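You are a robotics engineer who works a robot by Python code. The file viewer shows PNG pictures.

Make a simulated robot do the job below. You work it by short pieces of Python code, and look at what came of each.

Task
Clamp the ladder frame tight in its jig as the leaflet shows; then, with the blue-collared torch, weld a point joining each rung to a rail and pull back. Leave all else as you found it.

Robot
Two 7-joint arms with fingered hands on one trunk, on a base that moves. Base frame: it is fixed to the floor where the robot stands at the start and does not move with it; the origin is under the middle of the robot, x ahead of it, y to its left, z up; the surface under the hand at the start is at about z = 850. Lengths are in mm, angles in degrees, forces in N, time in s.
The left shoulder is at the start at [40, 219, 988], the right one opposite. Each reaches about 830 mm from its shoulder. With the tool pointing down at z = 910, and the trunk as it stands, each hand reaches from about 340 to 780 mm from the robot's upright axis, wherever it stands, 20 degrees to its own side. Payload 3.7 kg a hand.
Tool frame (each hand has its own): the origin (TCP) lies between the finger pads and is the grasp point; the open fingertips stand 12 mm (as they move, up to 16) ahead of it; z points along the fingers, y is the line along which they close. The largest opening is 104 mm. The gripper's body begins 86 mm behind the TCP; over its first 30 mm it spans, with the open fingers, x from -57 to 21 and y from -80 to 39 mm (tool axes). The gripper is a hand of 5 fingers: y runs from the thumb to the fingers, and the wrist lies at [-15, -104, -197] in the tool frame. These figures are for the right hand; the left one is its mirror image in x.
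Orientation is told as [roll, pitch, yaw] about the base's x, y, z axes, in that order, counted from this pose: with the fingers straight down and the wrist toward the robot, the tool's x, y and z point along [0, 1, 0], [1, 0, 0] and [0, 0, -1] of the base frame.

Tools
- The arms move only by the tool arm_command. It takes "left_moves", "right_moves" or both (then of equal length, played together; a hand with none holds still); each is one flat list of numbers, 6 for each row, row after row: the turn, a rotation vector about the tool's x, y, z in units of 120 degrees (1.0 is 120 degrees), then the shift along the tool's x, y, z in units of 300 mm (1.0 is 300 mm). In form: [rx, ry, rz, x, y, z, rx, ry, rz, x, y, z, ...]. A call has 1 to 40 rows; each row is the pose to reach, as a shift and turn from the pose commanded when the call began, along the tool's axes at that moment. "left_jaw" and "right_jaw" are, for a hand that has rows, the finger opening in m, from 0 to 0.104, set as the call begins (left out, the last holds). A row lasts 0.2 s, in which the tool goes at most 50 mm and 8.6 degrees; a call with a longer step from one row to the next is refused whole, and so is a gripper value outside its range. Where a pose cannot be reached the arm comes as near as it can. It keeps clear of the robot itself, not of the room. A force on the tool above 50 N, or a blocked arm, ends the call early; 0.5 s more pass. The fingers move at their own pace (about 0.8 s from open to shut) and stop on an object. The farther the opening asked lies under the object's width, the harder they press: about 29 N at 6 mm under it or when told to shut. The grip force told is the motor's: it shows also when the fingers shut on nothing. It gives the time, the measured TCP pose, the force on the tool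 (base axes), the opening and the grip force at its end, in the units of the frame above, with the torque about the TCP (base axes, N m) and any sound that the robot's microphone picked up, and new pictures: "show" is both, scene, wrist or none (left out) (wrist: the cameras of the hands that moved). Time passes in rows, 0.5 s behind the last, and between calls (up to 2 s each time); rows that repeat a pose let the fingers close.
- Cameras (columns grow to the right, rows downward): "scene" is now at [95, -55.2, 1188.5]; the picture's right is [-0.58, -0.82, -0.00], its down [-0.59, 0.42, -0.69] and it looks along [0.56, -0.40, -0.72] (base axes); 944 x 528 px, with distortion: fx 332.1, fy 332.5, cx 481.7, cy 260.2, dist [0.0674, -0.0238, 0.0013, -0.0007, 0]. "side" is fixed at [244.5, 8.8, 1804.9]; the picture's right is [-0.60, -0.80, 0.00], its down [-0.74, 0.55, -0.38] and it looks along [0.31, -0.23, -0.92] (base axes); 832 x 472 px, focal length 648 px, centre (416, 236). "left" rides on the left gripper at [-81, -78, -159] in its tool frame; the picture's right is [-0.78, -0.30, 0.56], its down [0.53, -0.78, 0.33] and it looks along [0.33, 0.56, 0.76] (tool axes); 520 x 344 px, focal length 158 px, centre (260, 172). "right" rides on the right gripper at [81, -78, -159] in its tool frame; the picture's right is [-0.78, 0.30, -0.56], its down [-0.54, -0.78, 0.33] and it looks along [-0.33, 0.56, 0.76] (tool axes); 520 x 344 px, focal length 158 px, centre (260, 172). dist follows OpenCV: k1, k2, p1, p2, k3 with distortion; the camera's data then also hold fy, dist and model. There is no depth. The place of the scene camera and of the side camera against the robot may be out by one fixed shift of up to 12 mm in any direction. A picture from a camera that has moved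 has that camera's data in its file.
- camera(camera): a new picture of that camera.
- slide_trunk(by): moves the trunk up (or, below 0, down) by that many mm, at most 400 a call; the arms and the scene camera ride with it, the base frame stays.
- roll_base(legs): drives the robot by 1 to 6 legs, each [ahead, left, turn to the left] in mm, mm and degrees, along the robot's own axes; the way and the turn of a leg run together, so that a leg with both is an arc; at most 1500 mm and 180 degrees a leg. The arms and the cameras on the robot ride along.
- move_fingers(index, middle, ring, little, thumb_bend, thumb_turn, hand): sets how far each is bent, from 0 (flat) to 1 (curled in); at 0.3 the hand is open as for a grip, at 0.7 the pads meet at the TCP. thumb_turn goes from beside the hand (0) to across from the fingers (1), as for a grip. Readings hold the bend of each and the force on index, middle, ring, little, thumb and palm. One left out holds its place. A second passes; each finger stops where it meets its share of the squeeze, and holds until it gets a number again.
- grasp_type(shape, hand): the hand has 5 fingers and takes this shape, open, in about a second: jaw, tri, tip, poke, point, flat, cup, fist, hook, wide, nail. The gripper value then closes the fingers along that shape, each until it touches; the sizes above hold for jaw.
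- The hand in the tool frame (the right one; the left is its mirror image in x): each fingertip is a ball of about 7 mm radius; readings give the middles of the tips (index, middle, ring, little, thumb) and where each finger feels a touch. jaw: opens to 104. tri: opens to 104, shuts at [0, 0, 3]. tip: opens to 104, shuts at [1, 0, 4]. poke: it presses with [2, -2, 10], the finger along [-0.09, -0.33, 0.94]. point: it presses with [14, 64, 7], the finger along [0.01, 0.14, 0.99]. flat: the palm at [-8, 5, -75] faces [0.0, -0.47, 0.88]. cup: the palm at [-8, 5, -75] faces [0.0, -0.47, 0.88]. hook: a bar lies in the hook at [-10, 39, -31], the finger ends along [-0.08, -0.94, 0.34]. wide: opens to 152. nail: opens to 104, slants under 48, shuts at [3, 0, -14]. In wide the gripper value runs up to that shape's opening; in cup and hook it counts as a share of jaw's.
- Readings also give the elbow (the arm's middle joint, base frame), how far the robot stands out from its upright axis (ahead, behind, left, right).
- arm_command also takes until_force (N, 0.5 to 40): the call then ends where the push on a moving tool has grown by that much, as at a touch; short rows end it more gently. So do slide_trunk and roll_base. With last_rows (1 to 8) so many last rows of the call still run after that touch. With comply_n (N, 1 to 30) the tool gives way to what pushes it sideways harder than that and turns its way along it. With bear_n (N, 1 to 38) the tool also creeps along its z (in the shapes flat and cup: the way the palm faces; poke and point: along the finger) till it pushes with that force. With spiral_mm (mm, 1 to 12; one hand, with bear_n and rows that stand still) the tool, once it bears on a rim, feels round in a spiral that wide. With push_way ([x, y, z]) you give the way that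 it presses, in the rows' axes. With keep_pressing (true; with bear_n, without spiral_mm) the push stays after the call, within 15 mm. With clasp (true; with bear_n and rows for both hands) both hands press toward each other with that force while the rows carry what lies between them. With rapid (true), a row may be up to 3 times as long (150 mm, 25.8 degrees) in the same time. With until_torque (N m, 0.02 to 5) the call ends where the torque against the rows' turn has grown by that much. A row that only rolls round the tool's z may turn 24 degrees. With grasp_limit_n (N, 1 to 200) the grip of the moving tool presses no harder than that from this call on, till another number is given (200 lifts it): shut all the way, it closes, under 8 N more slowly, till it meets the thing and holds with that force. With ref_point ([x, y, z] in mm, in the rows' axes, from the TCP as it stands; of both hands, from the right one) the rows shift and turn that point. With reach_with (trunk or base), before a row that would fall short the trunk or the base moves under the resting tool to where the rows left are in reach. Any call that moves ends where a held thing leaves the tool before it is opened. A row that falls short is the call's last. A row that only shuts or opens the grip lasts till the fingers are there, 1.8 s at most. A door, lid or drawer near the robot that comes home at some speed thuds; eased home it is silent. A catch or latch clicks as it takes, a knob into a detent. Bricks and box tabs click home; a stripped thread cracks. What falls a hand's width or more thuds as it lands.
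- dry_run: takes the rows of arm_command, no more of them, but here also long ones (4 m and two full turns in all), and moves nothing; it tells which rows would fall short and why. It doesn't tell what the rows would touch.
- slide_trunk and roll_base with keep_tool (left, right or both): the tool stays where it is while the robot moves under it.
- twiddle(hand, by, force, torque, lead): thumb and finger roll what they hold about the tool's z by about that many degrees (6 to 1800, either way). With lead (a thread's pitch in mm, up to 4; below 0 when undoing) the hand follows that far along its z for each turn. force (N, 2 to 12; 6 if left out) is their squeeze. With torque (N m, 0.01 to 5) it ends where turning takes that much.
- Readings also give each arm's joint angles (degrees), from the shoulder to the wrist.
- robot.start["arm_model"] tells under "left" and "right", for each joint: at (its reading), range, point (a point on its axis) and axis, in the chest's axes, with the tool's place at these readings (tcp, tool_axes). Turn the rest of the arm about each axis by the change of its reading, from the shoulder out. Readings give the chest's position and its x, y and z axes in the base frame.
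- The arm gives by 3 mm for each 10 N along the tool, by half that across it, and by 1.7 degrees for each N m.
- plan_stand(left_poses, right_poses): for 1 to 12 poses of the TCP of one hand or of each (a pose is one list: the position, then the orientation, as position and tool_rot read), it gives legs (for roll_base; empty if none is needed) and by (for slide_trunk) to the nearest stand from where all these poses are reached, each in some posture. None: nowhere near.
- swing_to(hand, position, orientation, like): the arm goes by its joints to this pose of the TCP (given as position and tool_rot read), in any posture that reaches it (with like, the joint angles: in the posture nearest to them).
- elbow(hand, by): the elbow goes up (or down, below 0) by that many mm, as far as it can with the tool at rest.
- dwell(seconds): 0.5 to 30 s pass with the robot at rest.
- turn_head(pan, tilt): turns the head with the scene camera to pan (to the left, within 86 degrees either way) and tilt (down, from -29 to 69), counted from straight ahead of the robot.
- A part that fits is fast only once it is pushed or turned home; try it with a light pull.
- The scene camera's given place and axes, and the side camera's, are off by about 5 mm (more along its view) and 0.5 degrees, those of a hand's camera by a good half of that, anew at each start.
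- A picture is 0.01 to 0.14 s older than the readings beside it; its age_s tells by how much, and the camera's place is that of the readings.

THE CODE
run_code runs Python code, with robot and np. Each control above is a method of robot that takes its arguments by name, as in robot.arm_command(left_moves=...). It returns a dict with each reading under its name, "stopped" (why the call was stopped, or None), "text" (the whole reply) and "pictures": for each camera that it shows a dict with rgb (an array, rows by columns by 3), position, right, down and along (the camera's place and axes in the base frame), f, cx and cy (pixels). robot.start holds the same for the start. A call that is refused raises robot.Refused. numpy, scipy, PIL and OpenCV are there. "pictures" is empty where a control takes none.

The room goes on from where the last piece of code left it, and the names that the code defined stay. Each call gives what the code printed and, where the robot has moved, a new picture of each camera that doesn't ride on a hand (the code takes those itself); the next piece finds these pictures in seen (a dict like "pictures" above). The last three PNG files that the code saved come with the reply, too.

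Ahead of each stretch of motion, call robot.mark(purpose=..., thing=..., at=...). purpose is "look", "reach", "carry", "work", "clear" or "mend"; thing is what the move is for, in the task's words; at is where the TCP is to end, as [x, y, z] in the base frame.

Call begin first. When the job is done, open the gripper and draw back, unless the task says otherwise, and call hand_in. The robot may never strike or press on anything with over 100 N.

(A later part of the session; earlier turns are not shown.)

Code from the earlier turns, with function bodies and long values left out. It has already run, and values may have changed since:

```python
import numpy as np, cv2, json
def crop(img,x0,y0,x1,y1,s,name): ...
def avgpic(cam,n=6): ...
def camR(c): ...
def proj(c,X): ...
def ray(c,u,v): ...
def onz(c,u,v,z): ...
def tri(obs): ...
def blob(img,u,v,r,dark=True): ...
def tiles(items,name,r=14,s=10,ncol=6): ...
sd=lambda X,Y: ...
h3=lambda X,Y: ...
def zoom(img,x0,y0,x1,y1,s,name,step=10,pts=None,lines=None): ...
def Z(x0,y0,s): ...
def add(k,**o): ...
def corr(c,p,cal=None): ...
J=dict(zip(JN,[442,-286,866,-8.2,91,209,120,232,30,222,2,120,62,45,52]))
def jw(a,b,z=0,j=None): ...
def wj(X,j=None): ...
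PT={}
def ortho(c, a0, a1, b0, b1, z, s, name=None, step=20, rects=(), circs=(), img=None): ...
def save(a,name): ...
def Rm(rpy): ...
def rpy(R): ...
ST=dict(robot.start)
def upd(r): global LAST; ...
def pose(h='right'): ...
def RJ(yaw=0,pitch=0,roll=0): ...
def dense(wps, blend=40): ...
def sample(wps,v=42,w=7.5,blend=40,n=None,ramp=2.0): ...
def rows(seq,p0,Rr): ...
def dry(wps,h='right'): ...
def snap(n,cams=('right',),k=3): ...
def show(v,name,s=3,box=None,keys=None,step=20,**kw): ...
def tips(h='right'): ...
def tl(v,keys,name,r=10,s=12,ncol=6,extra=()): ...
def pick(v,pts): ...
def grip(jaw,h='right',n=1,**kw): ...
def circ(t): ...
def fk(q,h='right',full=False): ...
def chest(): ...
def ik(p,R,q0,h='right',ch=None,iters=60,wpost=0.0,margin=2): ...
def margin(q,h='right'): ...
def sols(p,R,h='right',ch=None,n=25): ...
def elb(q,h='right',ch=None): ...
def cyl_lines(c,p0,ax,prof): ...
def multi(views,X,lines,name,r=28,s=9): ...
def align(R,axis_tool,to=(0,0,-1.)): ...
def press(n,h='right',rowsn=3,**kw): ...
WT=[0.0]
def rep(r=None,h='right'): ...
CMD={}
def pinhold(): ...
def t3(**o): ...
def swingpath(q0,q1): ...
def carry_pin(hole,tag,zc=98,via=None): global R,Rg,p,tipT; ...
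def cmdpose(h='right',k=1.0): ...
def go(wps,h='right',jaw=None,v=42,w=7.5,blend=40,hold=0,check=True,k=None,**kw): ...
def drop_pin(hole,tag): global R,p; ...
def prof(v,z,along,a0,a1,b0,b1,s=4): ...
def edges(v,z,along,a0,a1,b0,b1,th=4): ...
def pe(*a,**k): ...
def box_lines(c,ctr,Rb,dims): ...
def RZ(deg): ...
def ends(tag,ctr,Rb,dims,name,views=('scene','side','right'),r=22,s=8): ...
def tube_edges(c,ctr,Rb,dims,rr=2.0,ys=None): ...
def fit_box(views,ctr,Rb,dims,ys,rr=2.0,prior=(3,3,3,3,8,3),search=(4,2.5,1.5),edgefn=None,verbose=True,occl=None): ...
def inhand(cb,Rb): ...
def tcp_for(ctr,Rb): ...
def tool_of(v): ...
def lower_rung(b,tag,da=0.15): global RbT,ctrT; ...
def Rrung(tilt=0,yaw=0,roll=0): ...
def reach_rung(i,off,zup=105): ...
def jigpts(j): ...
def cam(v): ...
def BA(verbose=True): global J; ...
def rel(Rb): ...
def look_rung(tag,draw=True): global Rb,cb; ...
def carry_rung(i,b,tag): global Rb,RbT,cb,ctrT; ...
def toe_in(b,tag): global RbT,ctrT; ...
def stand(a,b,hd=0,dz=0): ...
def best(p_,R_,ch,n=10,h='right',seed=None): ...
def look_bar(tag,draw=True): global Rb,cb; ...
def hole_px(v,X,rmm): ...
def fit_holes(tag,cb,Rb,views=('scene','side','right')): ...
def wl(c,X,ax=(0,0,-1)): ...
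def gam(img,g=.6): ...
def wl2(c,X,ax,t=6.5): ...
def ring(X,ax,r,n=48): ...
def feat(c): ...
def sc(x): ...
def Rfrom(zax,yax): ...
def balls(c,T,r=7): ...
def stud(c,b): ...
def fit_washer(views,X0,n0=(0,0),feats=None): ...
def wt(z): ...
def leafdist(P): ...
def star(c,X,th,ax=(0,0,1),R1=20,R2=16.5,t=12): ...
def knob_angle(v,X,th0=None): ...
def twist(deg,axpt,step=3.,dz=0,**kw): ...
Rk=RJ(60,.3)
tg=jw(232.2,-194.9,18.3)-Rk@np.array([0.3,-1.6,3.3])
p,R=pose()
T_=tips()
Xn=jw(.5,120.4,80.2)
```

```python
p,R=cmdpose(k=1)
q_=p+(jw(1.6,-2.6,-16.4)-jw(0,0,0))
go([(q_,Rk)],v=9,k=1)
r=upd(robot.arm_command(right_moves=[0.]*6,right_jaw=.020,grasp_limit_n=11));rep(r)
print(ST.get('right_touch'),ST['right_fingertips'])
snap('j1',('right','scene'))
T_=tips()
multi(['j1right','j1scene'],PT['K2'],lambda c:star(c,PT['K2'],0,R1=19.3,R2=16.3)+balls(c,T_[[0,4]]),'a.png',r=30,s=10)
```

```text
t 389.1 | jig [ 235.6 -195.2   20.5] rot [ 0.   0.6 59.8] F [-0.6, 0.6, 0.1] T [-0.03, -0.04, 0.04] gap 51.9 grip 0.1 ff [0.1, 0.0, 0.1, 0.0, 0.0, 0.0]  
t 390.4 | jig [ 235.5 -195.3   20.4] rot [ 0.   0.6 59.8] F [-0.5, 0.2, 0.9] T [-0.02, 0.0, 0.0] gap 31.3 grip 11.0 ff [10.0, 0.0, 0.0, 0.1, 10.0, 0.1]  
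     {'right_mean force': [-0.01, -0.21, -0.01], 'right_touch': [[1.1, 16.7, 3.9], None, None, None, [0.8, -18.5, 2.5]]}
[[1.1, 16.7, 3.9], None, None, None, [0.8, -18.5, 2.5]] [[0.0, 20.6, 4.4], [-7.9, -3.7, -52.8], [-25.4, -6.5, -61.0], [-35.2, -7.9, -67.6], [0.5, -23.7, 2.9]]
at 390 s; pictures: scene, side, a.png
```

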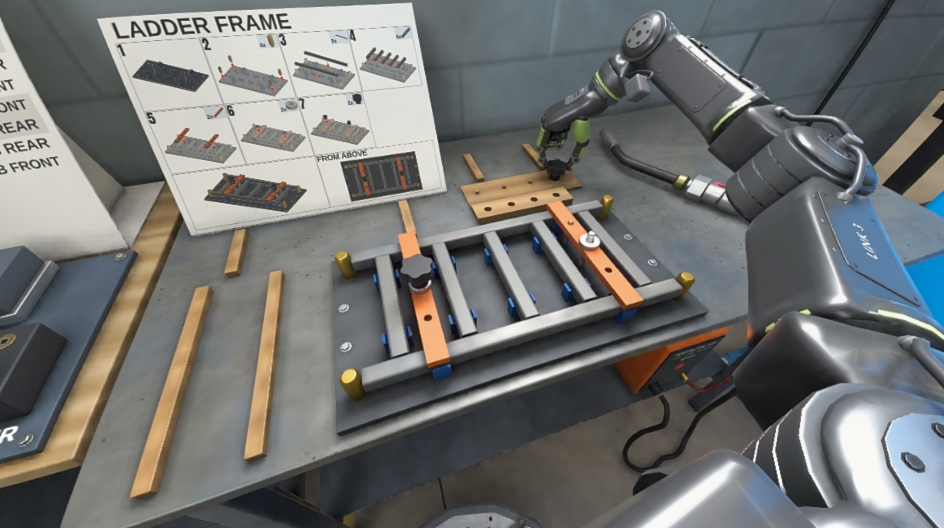

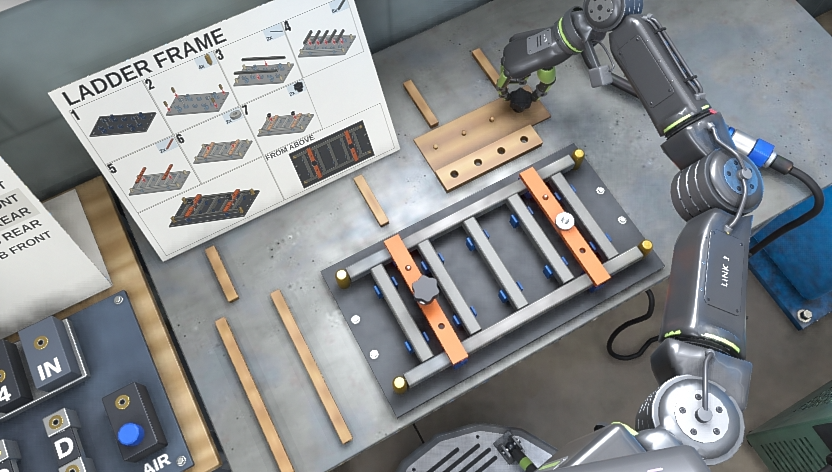

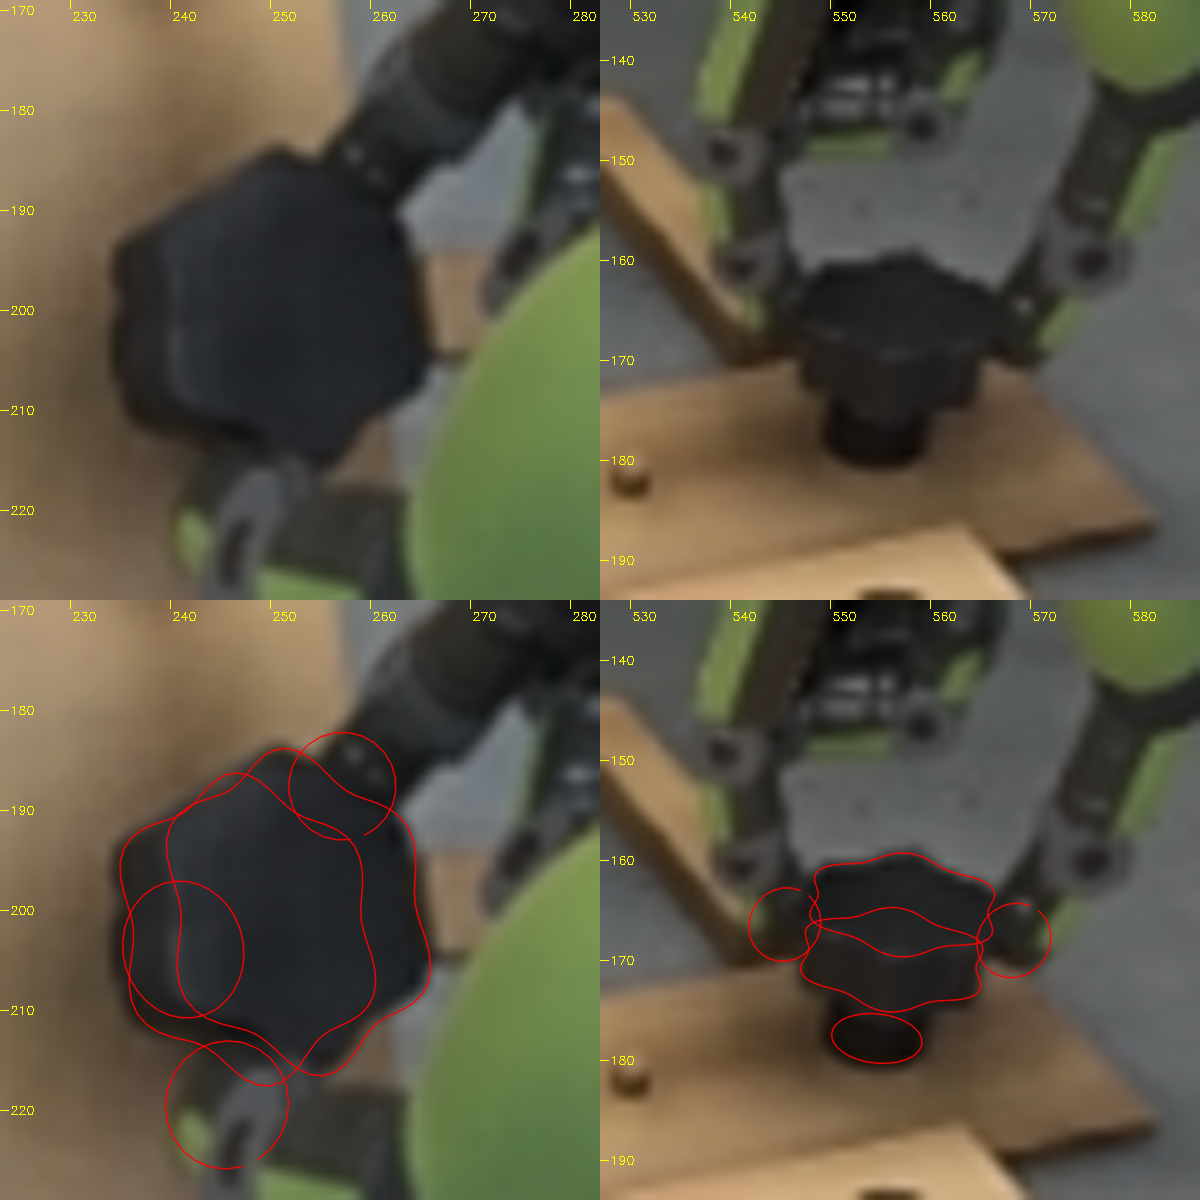

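```python
p,R=cmdpose(k=.5)
q_=p+R@np.array([3.3,.6,0])
r=upd(robot.arm_command(right_moves=rows([(p,R),(q_,R)],p,R),right_jaw=.041));rep(r)
r=upd(robot.arm_command(right_moves=[0.]*6,right_jaw=.020,grasp_limit_n=11));rep(r);CMD['right']=(q_,R)
print(ST.get('right_touch'),ST['right_fingertips'])
snap('j2',('right','scene'))
T_=tips()
multi(['j2right','j2scene'],PT['K2'],lambda c:star(c,PT['K2'],0,R1=19.3,R2=16.3)+balls(c,T_[[0,4]]),'a.png',r=30,s=10)
```

```text
t 391.9 | jig [ 232.9 -192.2   21.9] rot [ 0.   0.6 59.8] F [-0.5, -0.6, -0.4] T [0.01, 0.02, 0.02] gap 40.3 grip 0.1 ff [0.1, 0.0, 0.0, 0.1, 0.1, 0.1]  
t 393.0 | jig [ 232.7 -192.3   21.8] rot [-0.1  0.6 59.8] F [-0.6, -0.9, 0.1] T [-0.01, 0.05, 0.02] gap 31.0 grip 11.4 ff [9.7, 0.1, 0.0, 0.1, 10.4, 0.1]  
     {'right_mean force': [-0.15, -0.9, 0.53], 'right_touch': [[1.3, 16.7, 3.9], None, None, None, [1.2, -19.1, 2.3]]}
[[1.3, 16.7, 3.9], None, None, None, [1.2, -19.1, 2.3]] [[-0.3, 22.0, 4.2], [-8.7, -3.9, -52.0], [-24.1, -7.8, -60.5], [-35.8, -7.5, -65.6], [-0.1, -23.7, 3.3]]
at 393 s; pictures: scene, side, a.png
```

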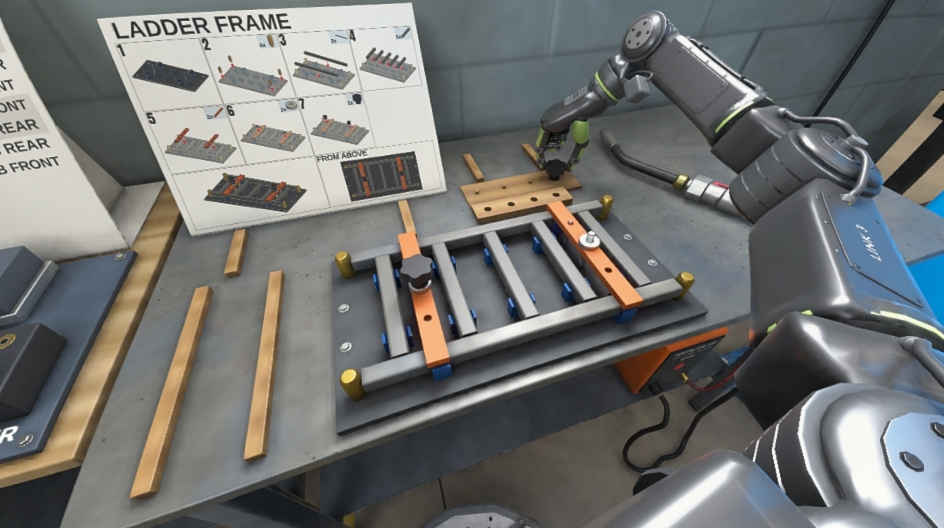

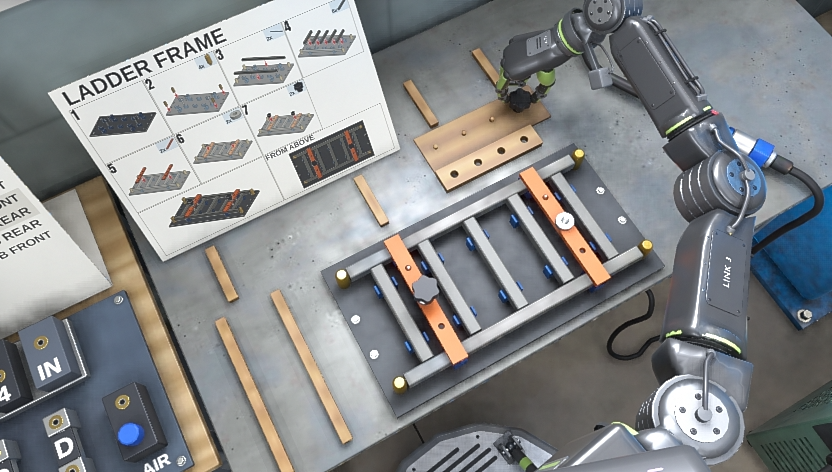

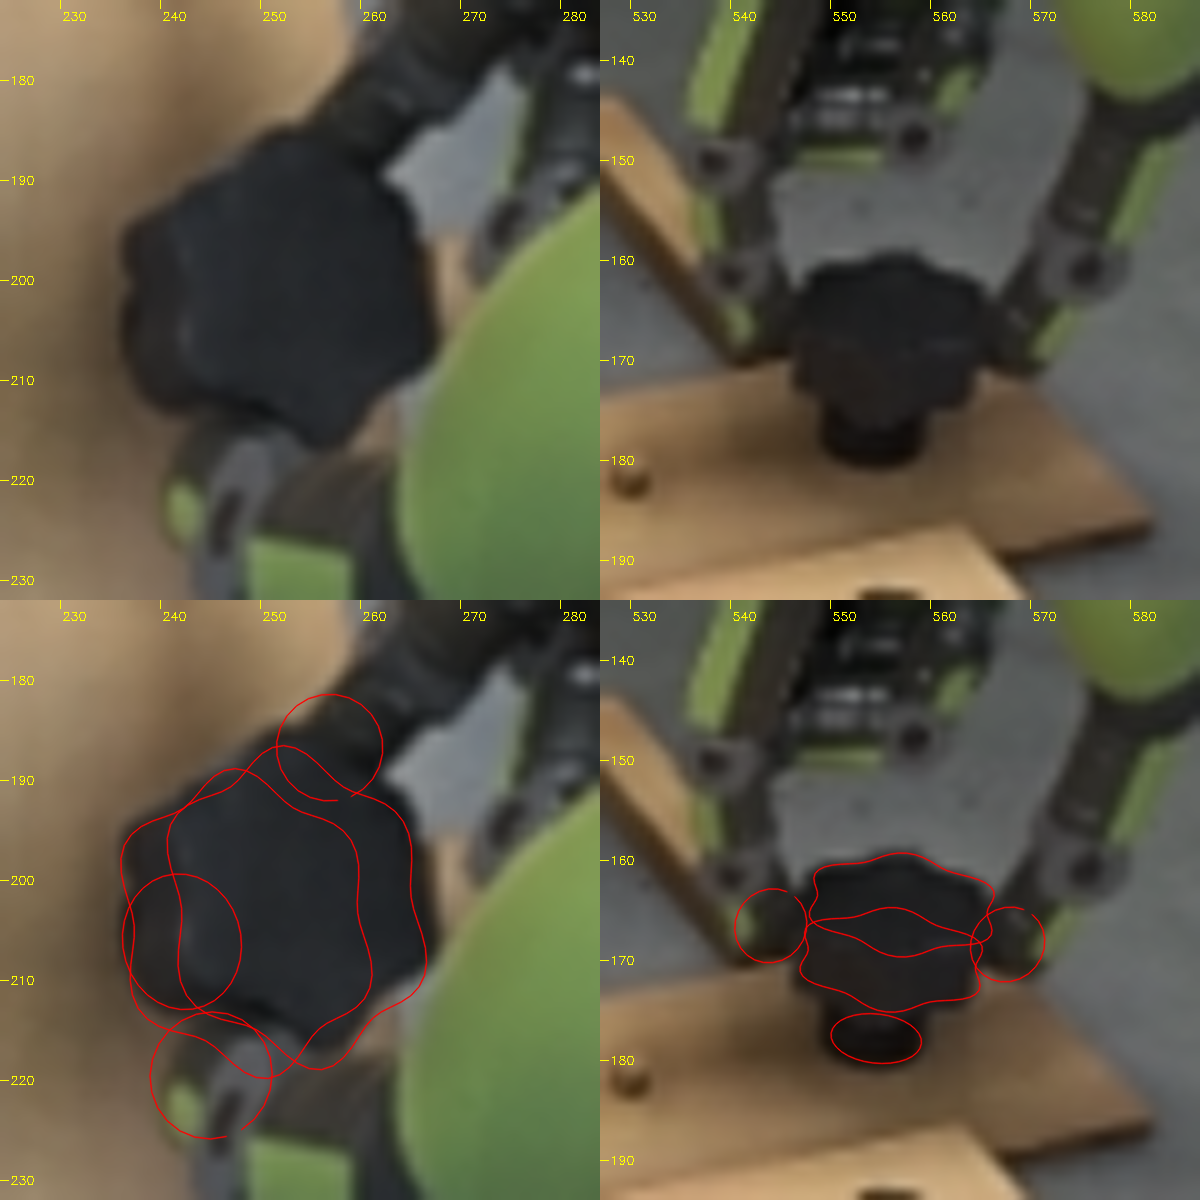

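```python
robot.mark(purpose='carry',thing='star knob 2',at=[float(x) for x in jw(0,-120,83)])
WT[0]=.3
kT=np.array([1.0,-1.0,27.3])
R9=RJ(115)
hov=jw(0,-120,70.5)-R9@kT
p,R=cmdpose(k=.3)
go([(p+[0,0,22],R,6),(jw(200,-185,100),RJ(66),45),(hov+[0,0,14],R9,14),(hov,R9)],v=30,w=7,k=.3)
print(ST.get('right_touch'),ST['right_fingertips'])
snap('j3',('right','scene','side'))
p,R=pose()
Xn=p+R@(kT-[0,0,30.2]);print(wj(Xn),[proj(cam(v),Xn)[0].round(1) for v in('j3right','j3scene','j3side')])
print([knob_angle(v,Xn) for v in('j3right','j3scene','j3side')])
multi(['j3right','j3scene','j3side'],Xn-[0,0,15],lambda c:star(c,Xn,55,-R[:,2],R1=19.3,R2=16.3)[:2]+cyl_lines(c,Xn,R[:,2],[(12,10),(30.2,10)])+stud(c,-120),'a.png',r=30,s=10)
```

```text
t 396.8 | jig [   2.9 -120.    96.8] rot [ -0.3   0.2 114.9] F [-0.7, 0.6, 0.0] T [-0.02, 0.01, -0.02] gap 31.0 grip 11.1 ff [10.1, 0.0, 0.0, 0.0, 10.1, 0.0]  
     {'right_touch': [[1.6, 18.2, 3.6], None, None, None, [0.5, -19.2, 2.7]]}
[[1.6, 18.2, 3.6], None, None, None, [0.5, -19.2, 2.7]] [[-0.3, 22.0, 4.2], [-9.1, -2.6, -59.0], [-25.6, -4.0, -65.4], [-36.7, -5.4, -71.1], [-0.1, -23.7, 3.3]]
[   2.37 -121.36   99.69] [array([254. , 200.7]), array([598.4, 211.1]), array([571.5, 205.3])]
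[(np.float64(55.6), array([0. , 1.9]), np.float64(-4.61)), (np.float64(53.1), array([-1., -0.]), np.float64(-3.19)), (np.float64(34.8), array([-7.4,  6.3]), np.float64(-4.37))]
at 397 s; pictures: scene, side, a.png
```

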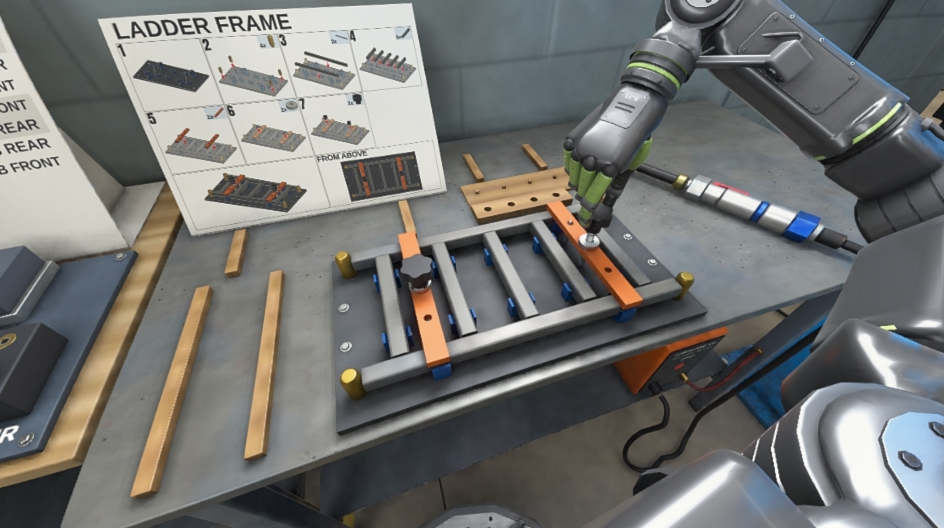

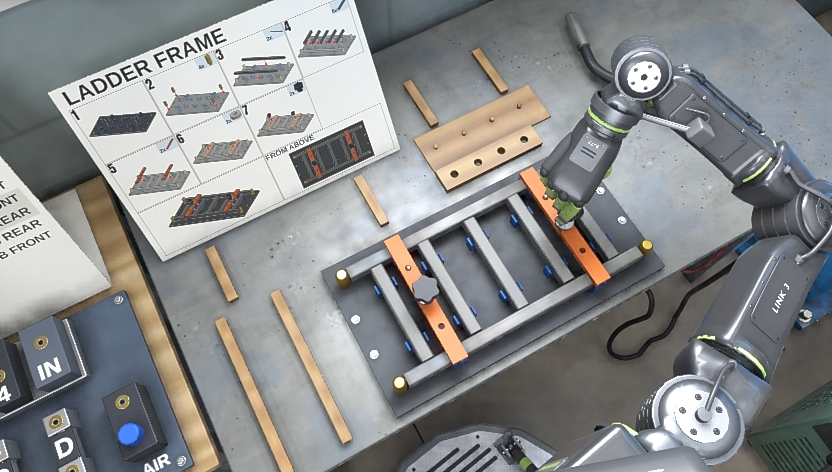

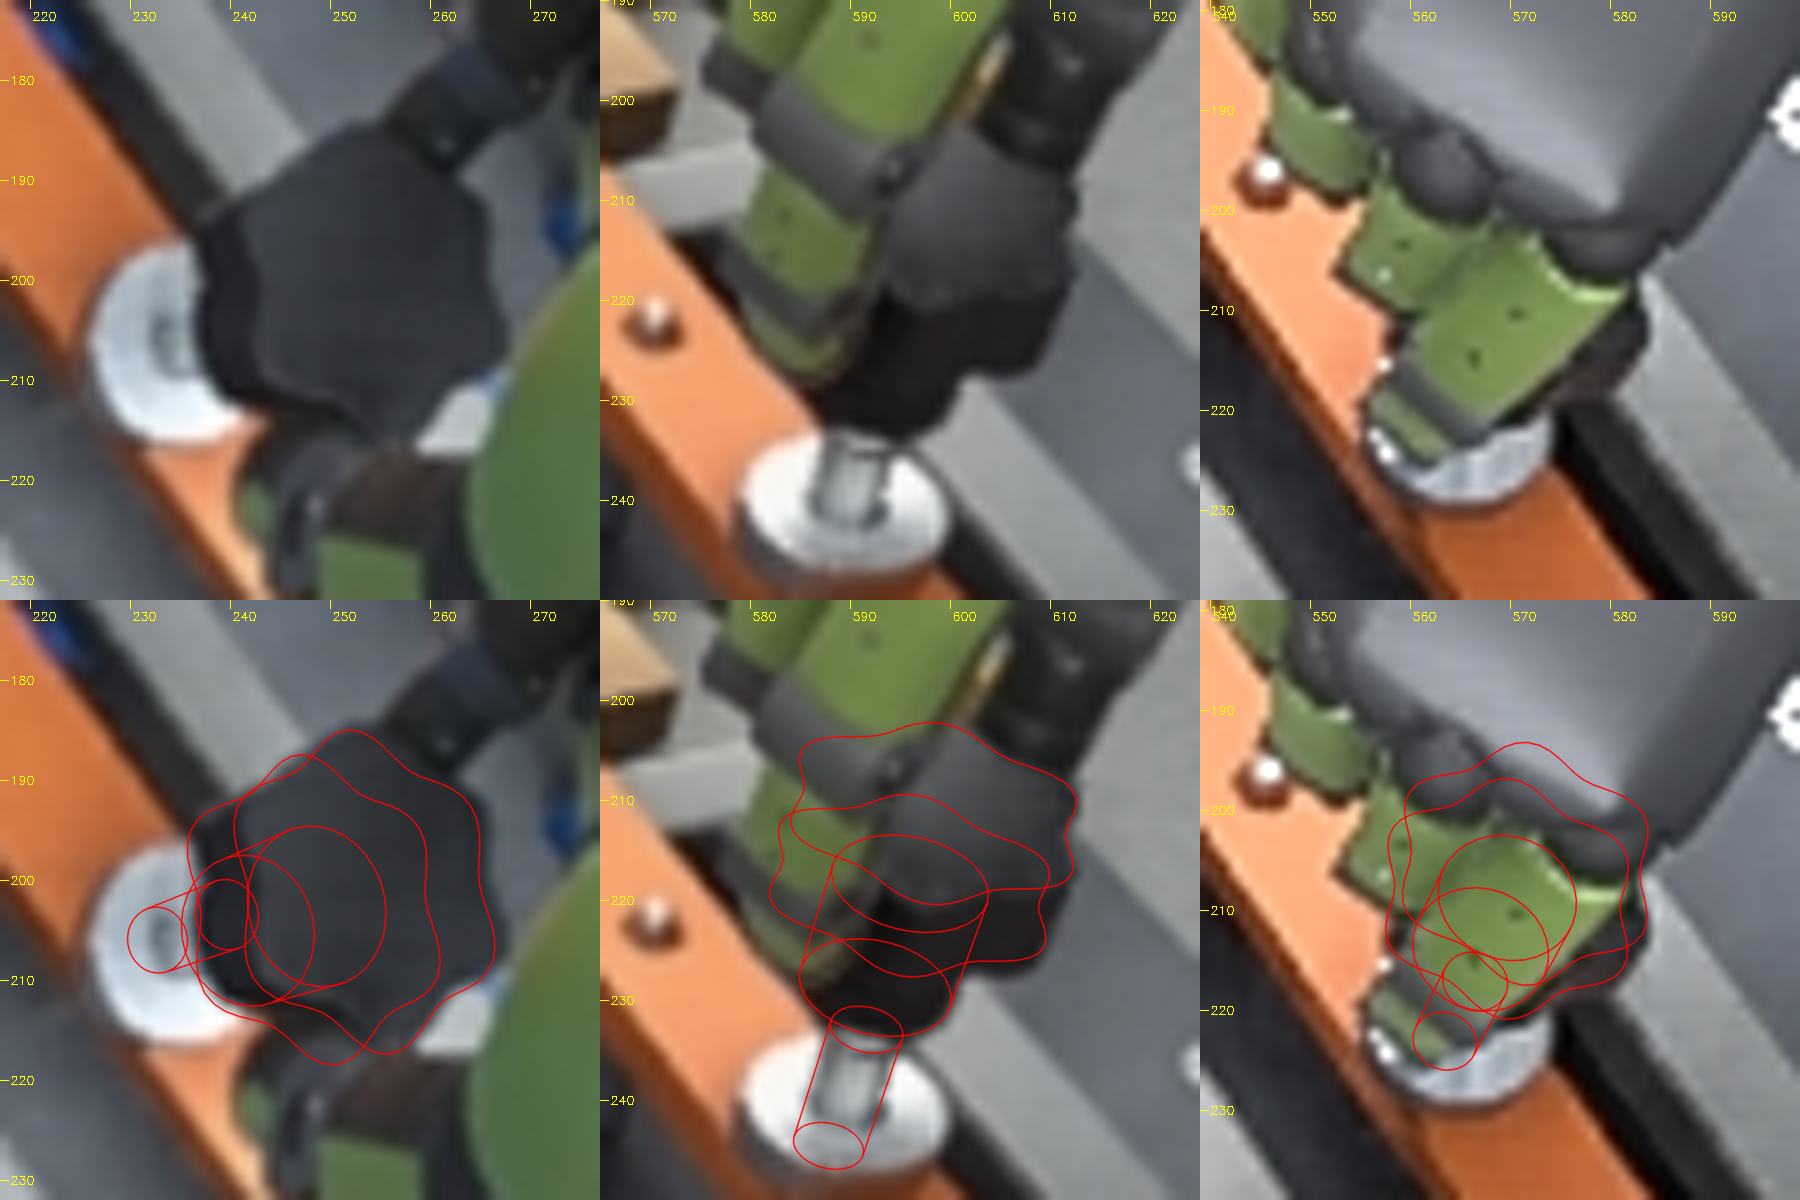

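```python
X,e=t3(j3scene=(598.8,211.8),j3side=(572.0,206.3));print(wj(X),e)
for z in(99,100,101):print(z,'scene',wj(onz(cam('j3scene'),598.8,211.8,J['z']+z)).round(1),'side',wj(onz(cam('j3side'),572.0,206.3,J['z']+z)).round(1),'hand',wj(onz(cam('j3right'),254.6,199.9,J['z']+z)).round(1))
print('washer: hand',wj(onz(cam('j3right'),235.2,206.3,J['z']+50)).round(1),'scene',wj(onz(cam('j3scene'),589.4,240.2,J['z']+50)).round(1),'side',wj(onz(cam('j3side'),565.1,220.8,J['z']+50)).round(1))
print('stud top scene',wj(onz(cam('j3scene'),591.4,233,J['z']+64.3)).round(1))
```

```text
[   0.68 -120.89   99.92] [array([ 0., -0.]), array([-0.,  0.])]
99 scene [   1.6 -121.7   99. ] side [   0.9 -121.3   99. ] hand [   2.4 -119.5   99. ]
100 scene [   0.6 -120.8  100. ] side [   0.6 -120.9  100. ] hand [   2.1 -120.2  100. ]
101 scene [  -0.4 -119.9  101. ] side [   0.4 -120.4  101. ] hand [   1.9 -120.8  101. ]
washer: hand [   1.4 -120.9   50. ] scene [   0.6 -120.8   50. ] side [  -0.1 -121.    50. ]
stud top scene [   0.  -119.6   64.3]
at 397 s; pictures: none, as the robot has not moved
```

```python
p,R=cmdpose(k=1)
dv=jw(-0.8,0.4,0)-jw(0,0,0)
go([(p+dv+[0,0,-3],R,2),(p+dv+[0,0,-19],R)],v=3.5,until_force=2.0,k=1)
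print(ST.get('right_touch'))
snap('j4',('right','scene'))
Xn=jw(0,-120.1,86)
multi(['j4right','j4scene'],Xn-[0,0,15],lambda c:star(c,Xn,55,R1=19.3,R2=16.3)[:2]+cyl_lines(c,Xn,(0,0,-1),[(12,10),(30.2,10)]),'a.png',r=30,s=10)
```

```text
t 398.3 | jig [   0.4 -117.5   91.1] rot [ -0.4   0.2 115. ] F [-0.5, -0.5, 0.3] T [0.0, 0.04, -0.01] gap 30.3 grip 11.1 ff [10.5, 0.0, 0.0, 0.1, 10.4, 0.0] | stop stopped in row 5 (right hand): the force on the tool changed by as much as was asked; the commanded pose now lies on the row's line, as far along as the tool got
     {'right_touch': [[0.5, 18.0, 4.7], None, None, None, [-1.5, -19.1, 3.0]]}
[[0.5, 18.0, 4.7], None, None, None, [-1.5, -19.1, 3.0]]
at 398 s; pictures: scene, side, a.png
```

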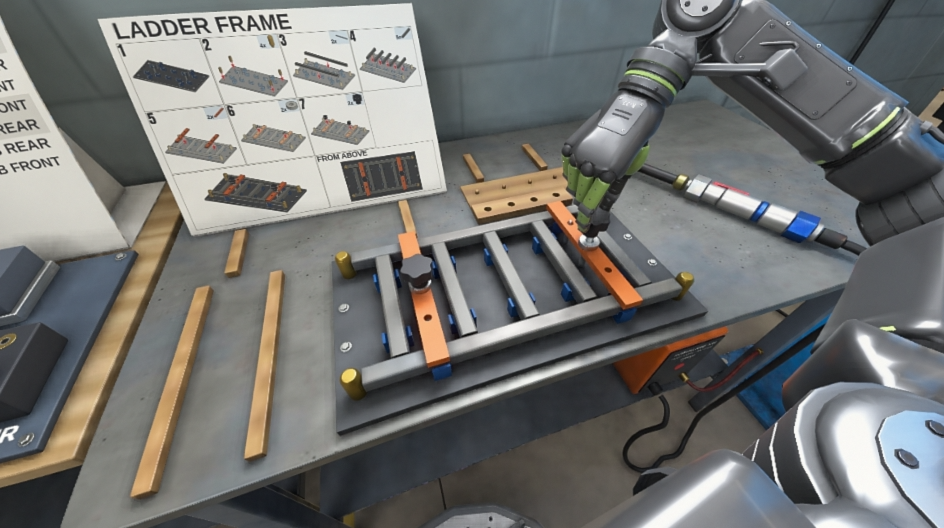

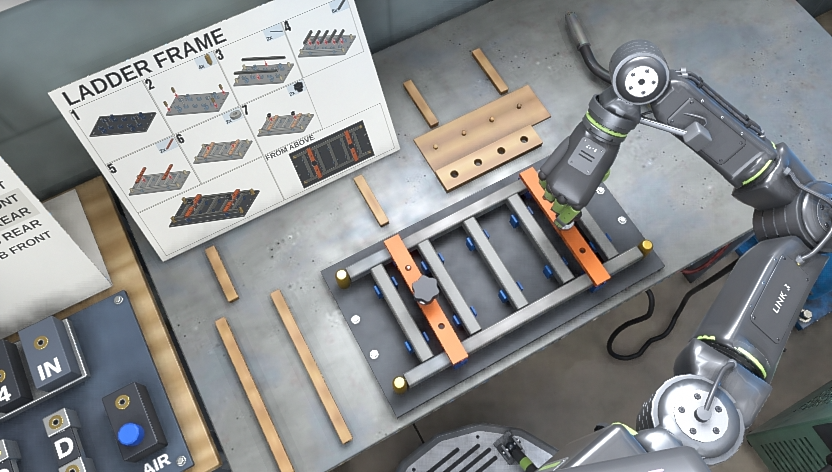

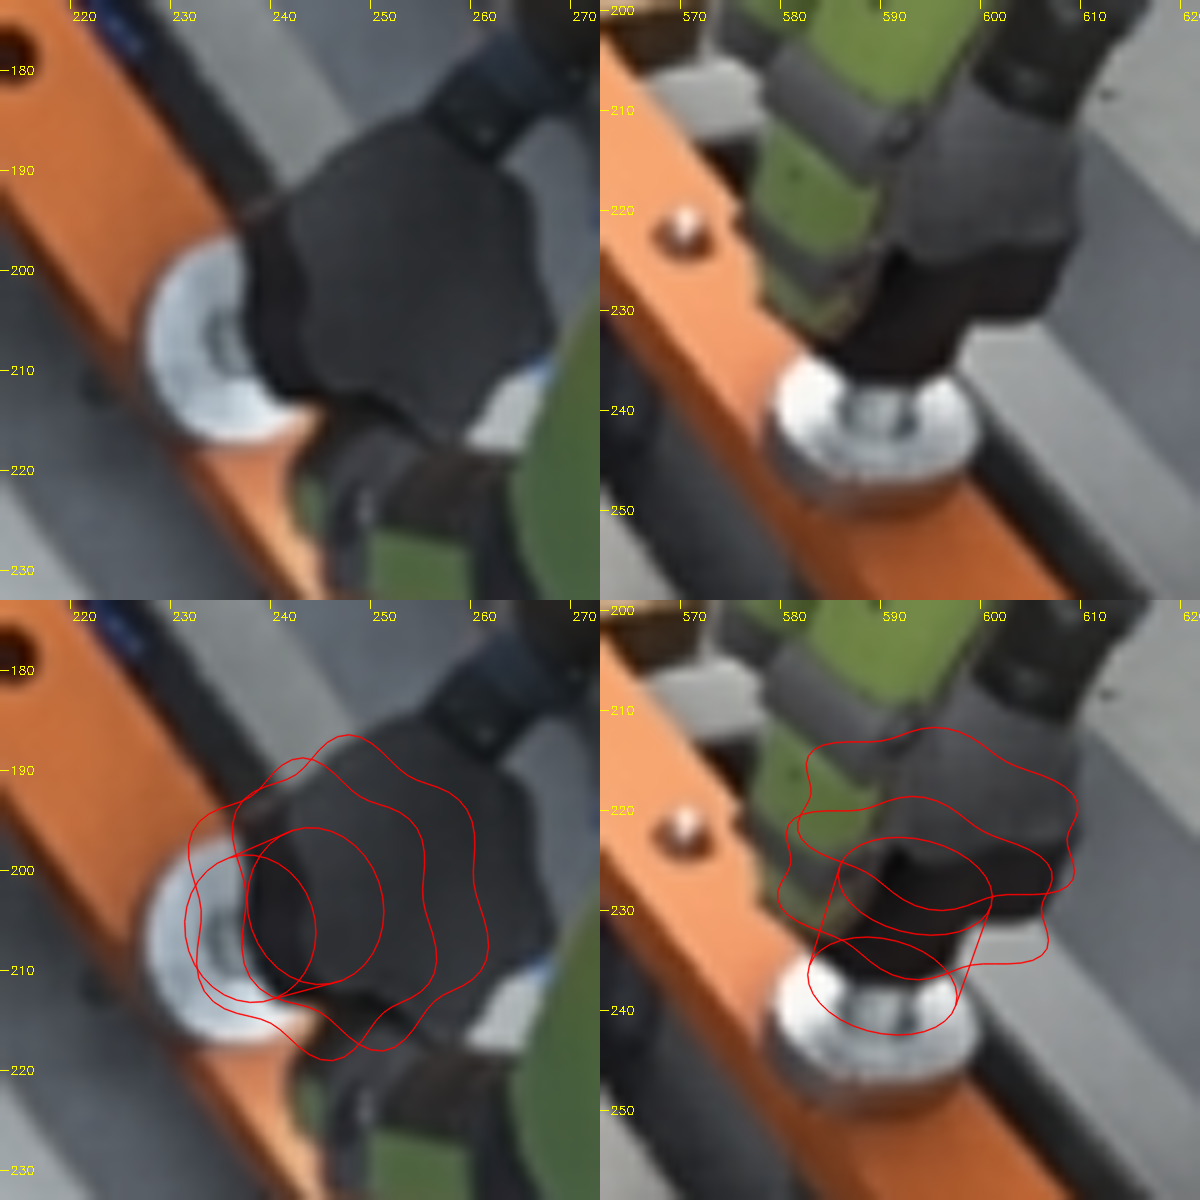

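```python
snap('j5',('right','scene','side'),k=5)
Xn=jw(0,-120.1,94.6)
print([proj(cam(v),Xn)[0].round(1) for v in('j5right','j5scene','j5side')])
print([knob_angle(v,Xn) for v in('j5right','j5scene')])
multi(['j5right','j5scene','j5side'],Xn-[0,0,15],lambda c:star(c,Xn,55,R1=19.3,R2=16.3)[:2]+cyl_lines(c,Xn,(0,0,-1),[(12,10),(30.2,10)])+wl2(c,jw(0.3,-120.9,50),(0,0,-1))[:1],'a.png',r=25,s=12)
```

```text
[array([253.3, 200.5]), array([597.5, 215.5]), array([571. , 208.5])]
[(np.float64(57.4), array([1.5, 2.9]), np.float64(-4.46)), (np.float64(55.4), array([0.2, 1.7]), np.float64(-2.79))]
at 398 s; pictures: a.png
```

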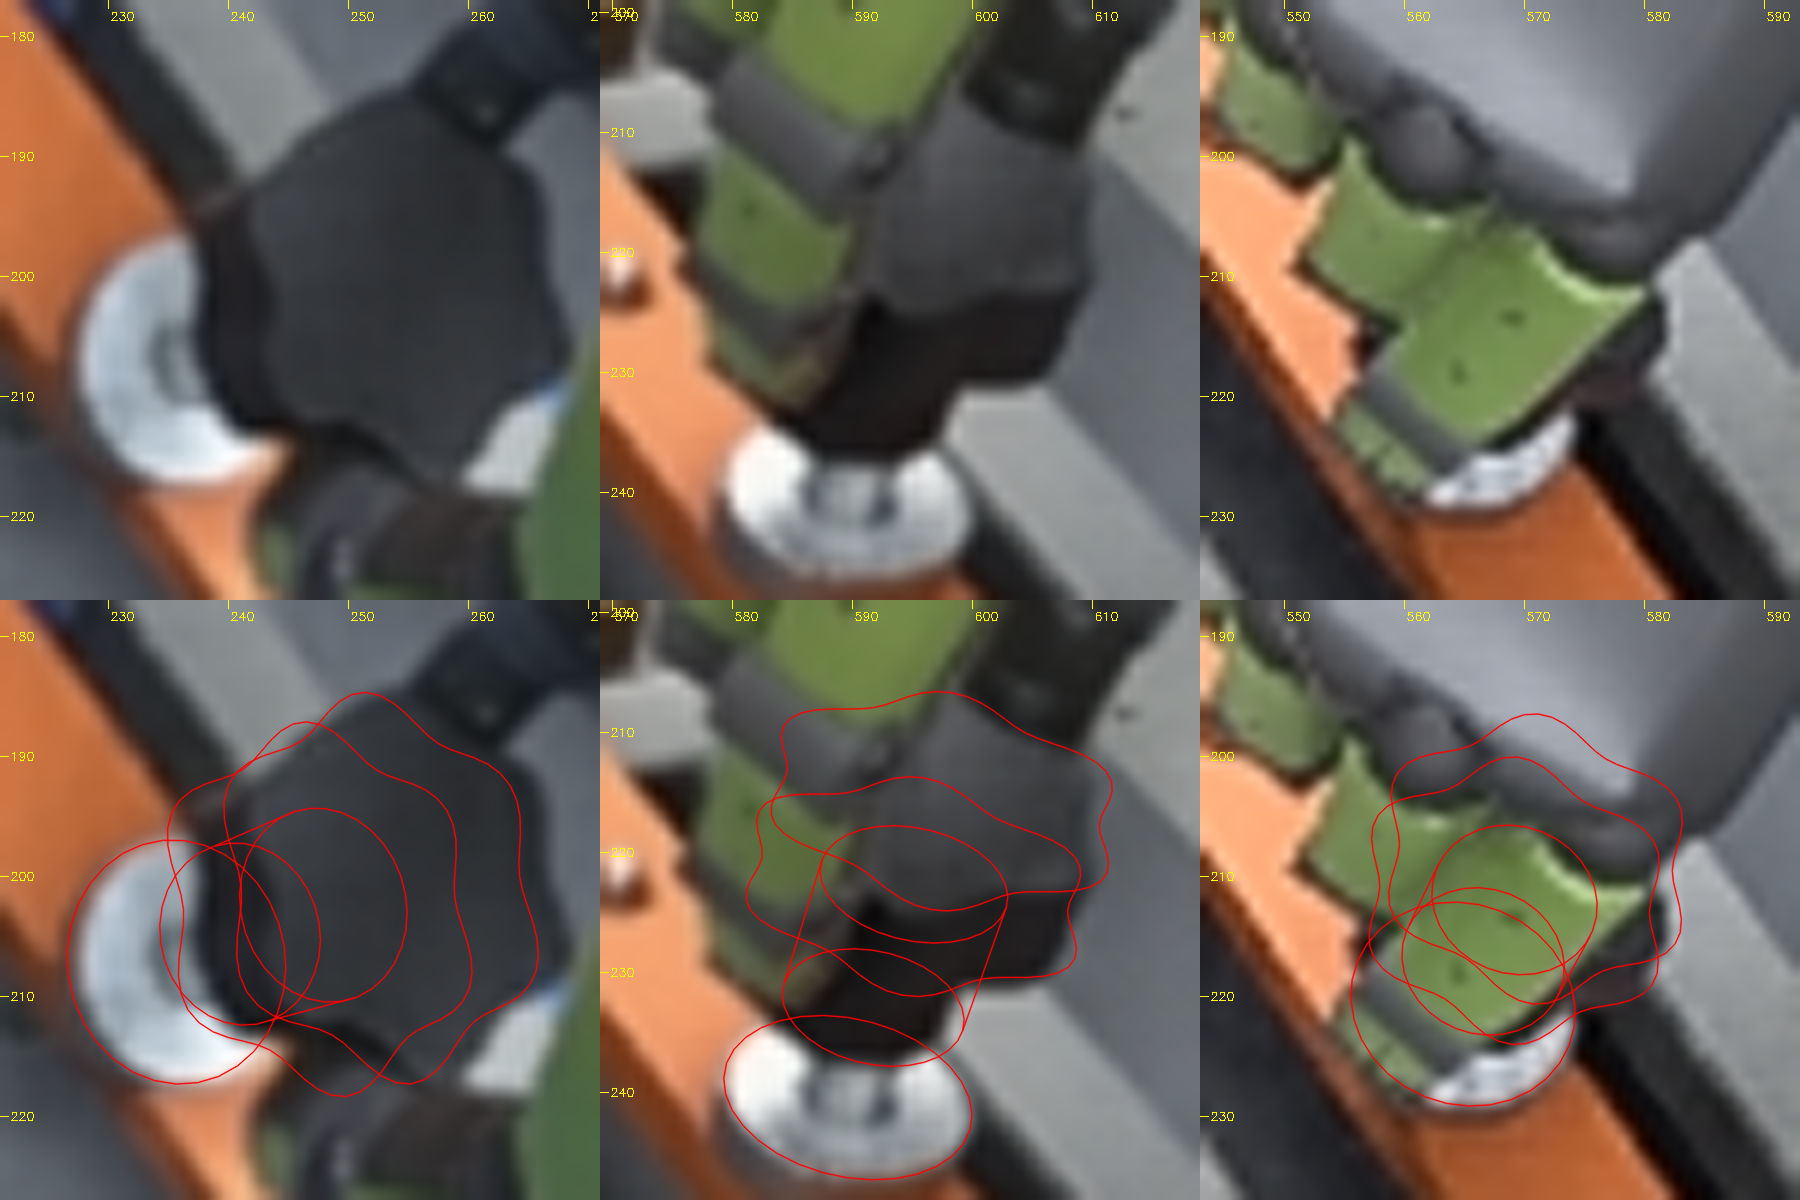

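```python
p,R=pose();CMD['right']=None
dv=jw(-0.7,-1.9,0)-jw(0,0,0)
go([(p+dv*.6+[0,0,1.2],R,1),(p+dv+[0,0,.3],R,1),(p+dv+[0,0,-12],R)],v=3,until_force=2.0,k=1)
print(ST.get('right_touch'))
snap('j6',('right','scene','side'))
Xn=jw(0,-120.1,86)
print([knob_angle(v,Xn) for v in('j6right','j6scene')])
multi(['j6right','j6scene','j6side'],Xn-[0,0,15],lambda c:star(c,Xn,55,R1=19.3,R2=16.3)[:2]+cyl_lines(c,Xn,(0,0,-1),[(12,10),(30.2,10)]),'a.png',r=25,s=12)
```

```text
t 399.6 | jig [   1.2 -119.2   90.6] rot [ -0.2   0.2 115. ] F [0.2, 0.1, -0.4] T [-0.02, -0.03, -0.02] gap 30.6 grip 11.0 ff [10.6, 0.0, 0.0, 0.0, 10.6, 0.0] | stop stopped in row 4 (right hand): the force on the tool changed by as much as was asked; the commanded pose now lies on the row's line, as far along as the tool got
     {'right_touch': [[1.7, 18.0, 3.7], None, None, None, [0.2, -18.8, 2.6]]}
[[1.7, 18.0, 3.7], None, None, None, [0.2, -18.8, 2.6]]
[(np.float64(46.7), array([-0.8, -2.3]), np.float64(-3.52)), (np.float64(38.3), array([-4.8,  1.9]), np.float64(-2.91))]
at 400 s; pictures: scene, side, a.png
```

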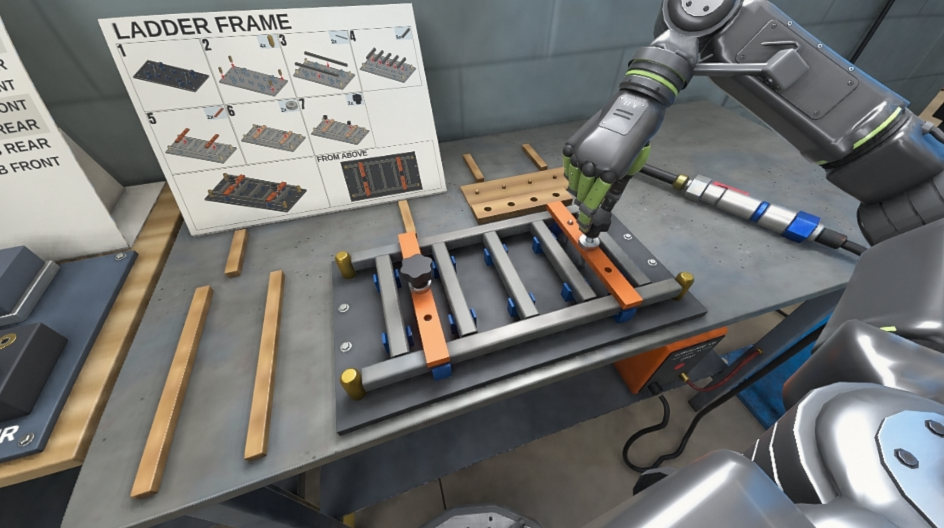

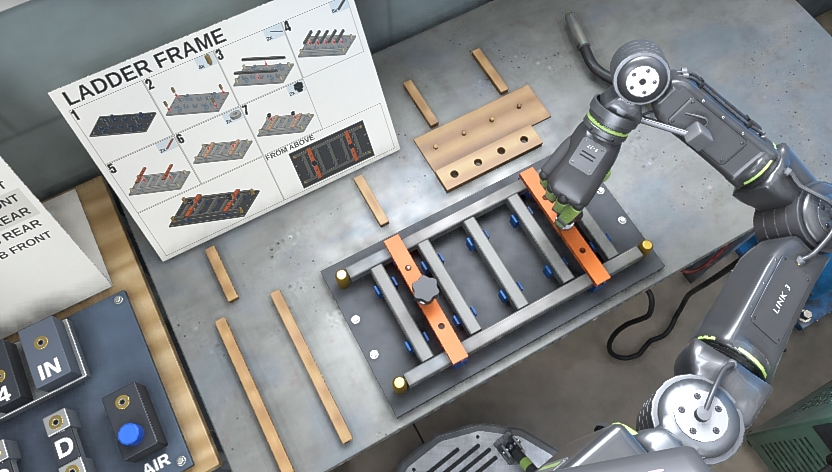

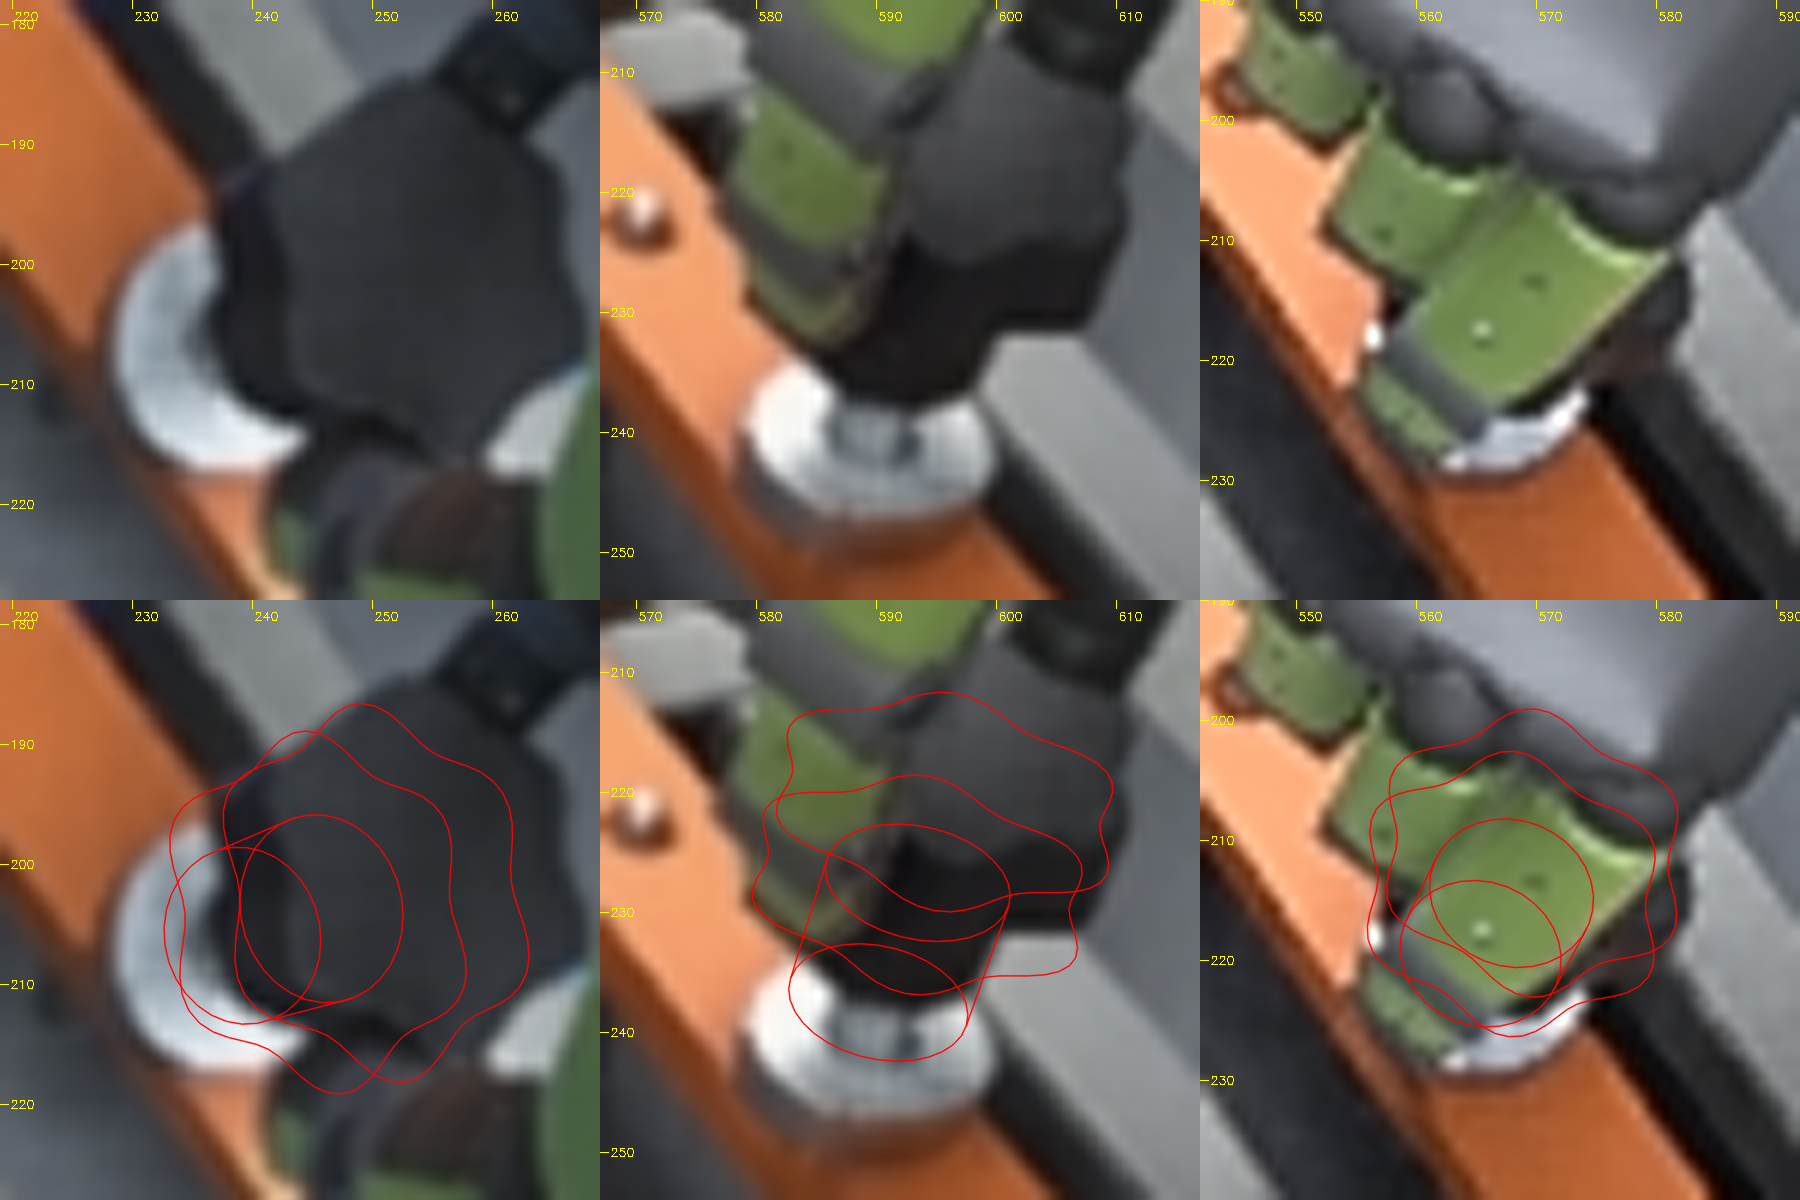

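```python
snap('j7',('right','scene','side'),k=6)
Xn=jw(0,-120.1,94.3)
print([knob_angle(v,Xn) for v in('j7right','j7scene')])
A=[]
for v,r_ in(('j7right',24),('j7scene',24),('j7side',24)):
    c=cam(v);u,w=proj(c,Xn-[0,0,20])[0];x0,y0=int(u-r_),int(w-r_)
    L=star(c,Xn,55,R1=19.3,R2=16.3)[:2]+cyl_lines(c,Xn,(0,0,-1),[(12,10),(30.2,10)])+wl2(c,jw(0.3,-120.9,50),(0,0,-1))[:1]+cyl_lines(c,jw(0,-120.1,64),(0,0,-1),[(0,4.5),(14,4.5)])
    g=gam(c['rgb'],.55)
    A.append(np.vstack([zoom(g,x0,y0,x0+2*r_,y0+2*r_,13,None),zoom(g,x0,y0,x0+2*r_,y0+2*r_,13,None,lines=L)]))
save(np.hstack(A),'a.png')
```

```text
[(np.float64(56.5), array([-0.2,  1.7]), np.float64(-4.56)), (np.float64(53.3), array([-1.2,  0.3]), np.float64(-2.87))]
at 400 s; pictures: a.png
```

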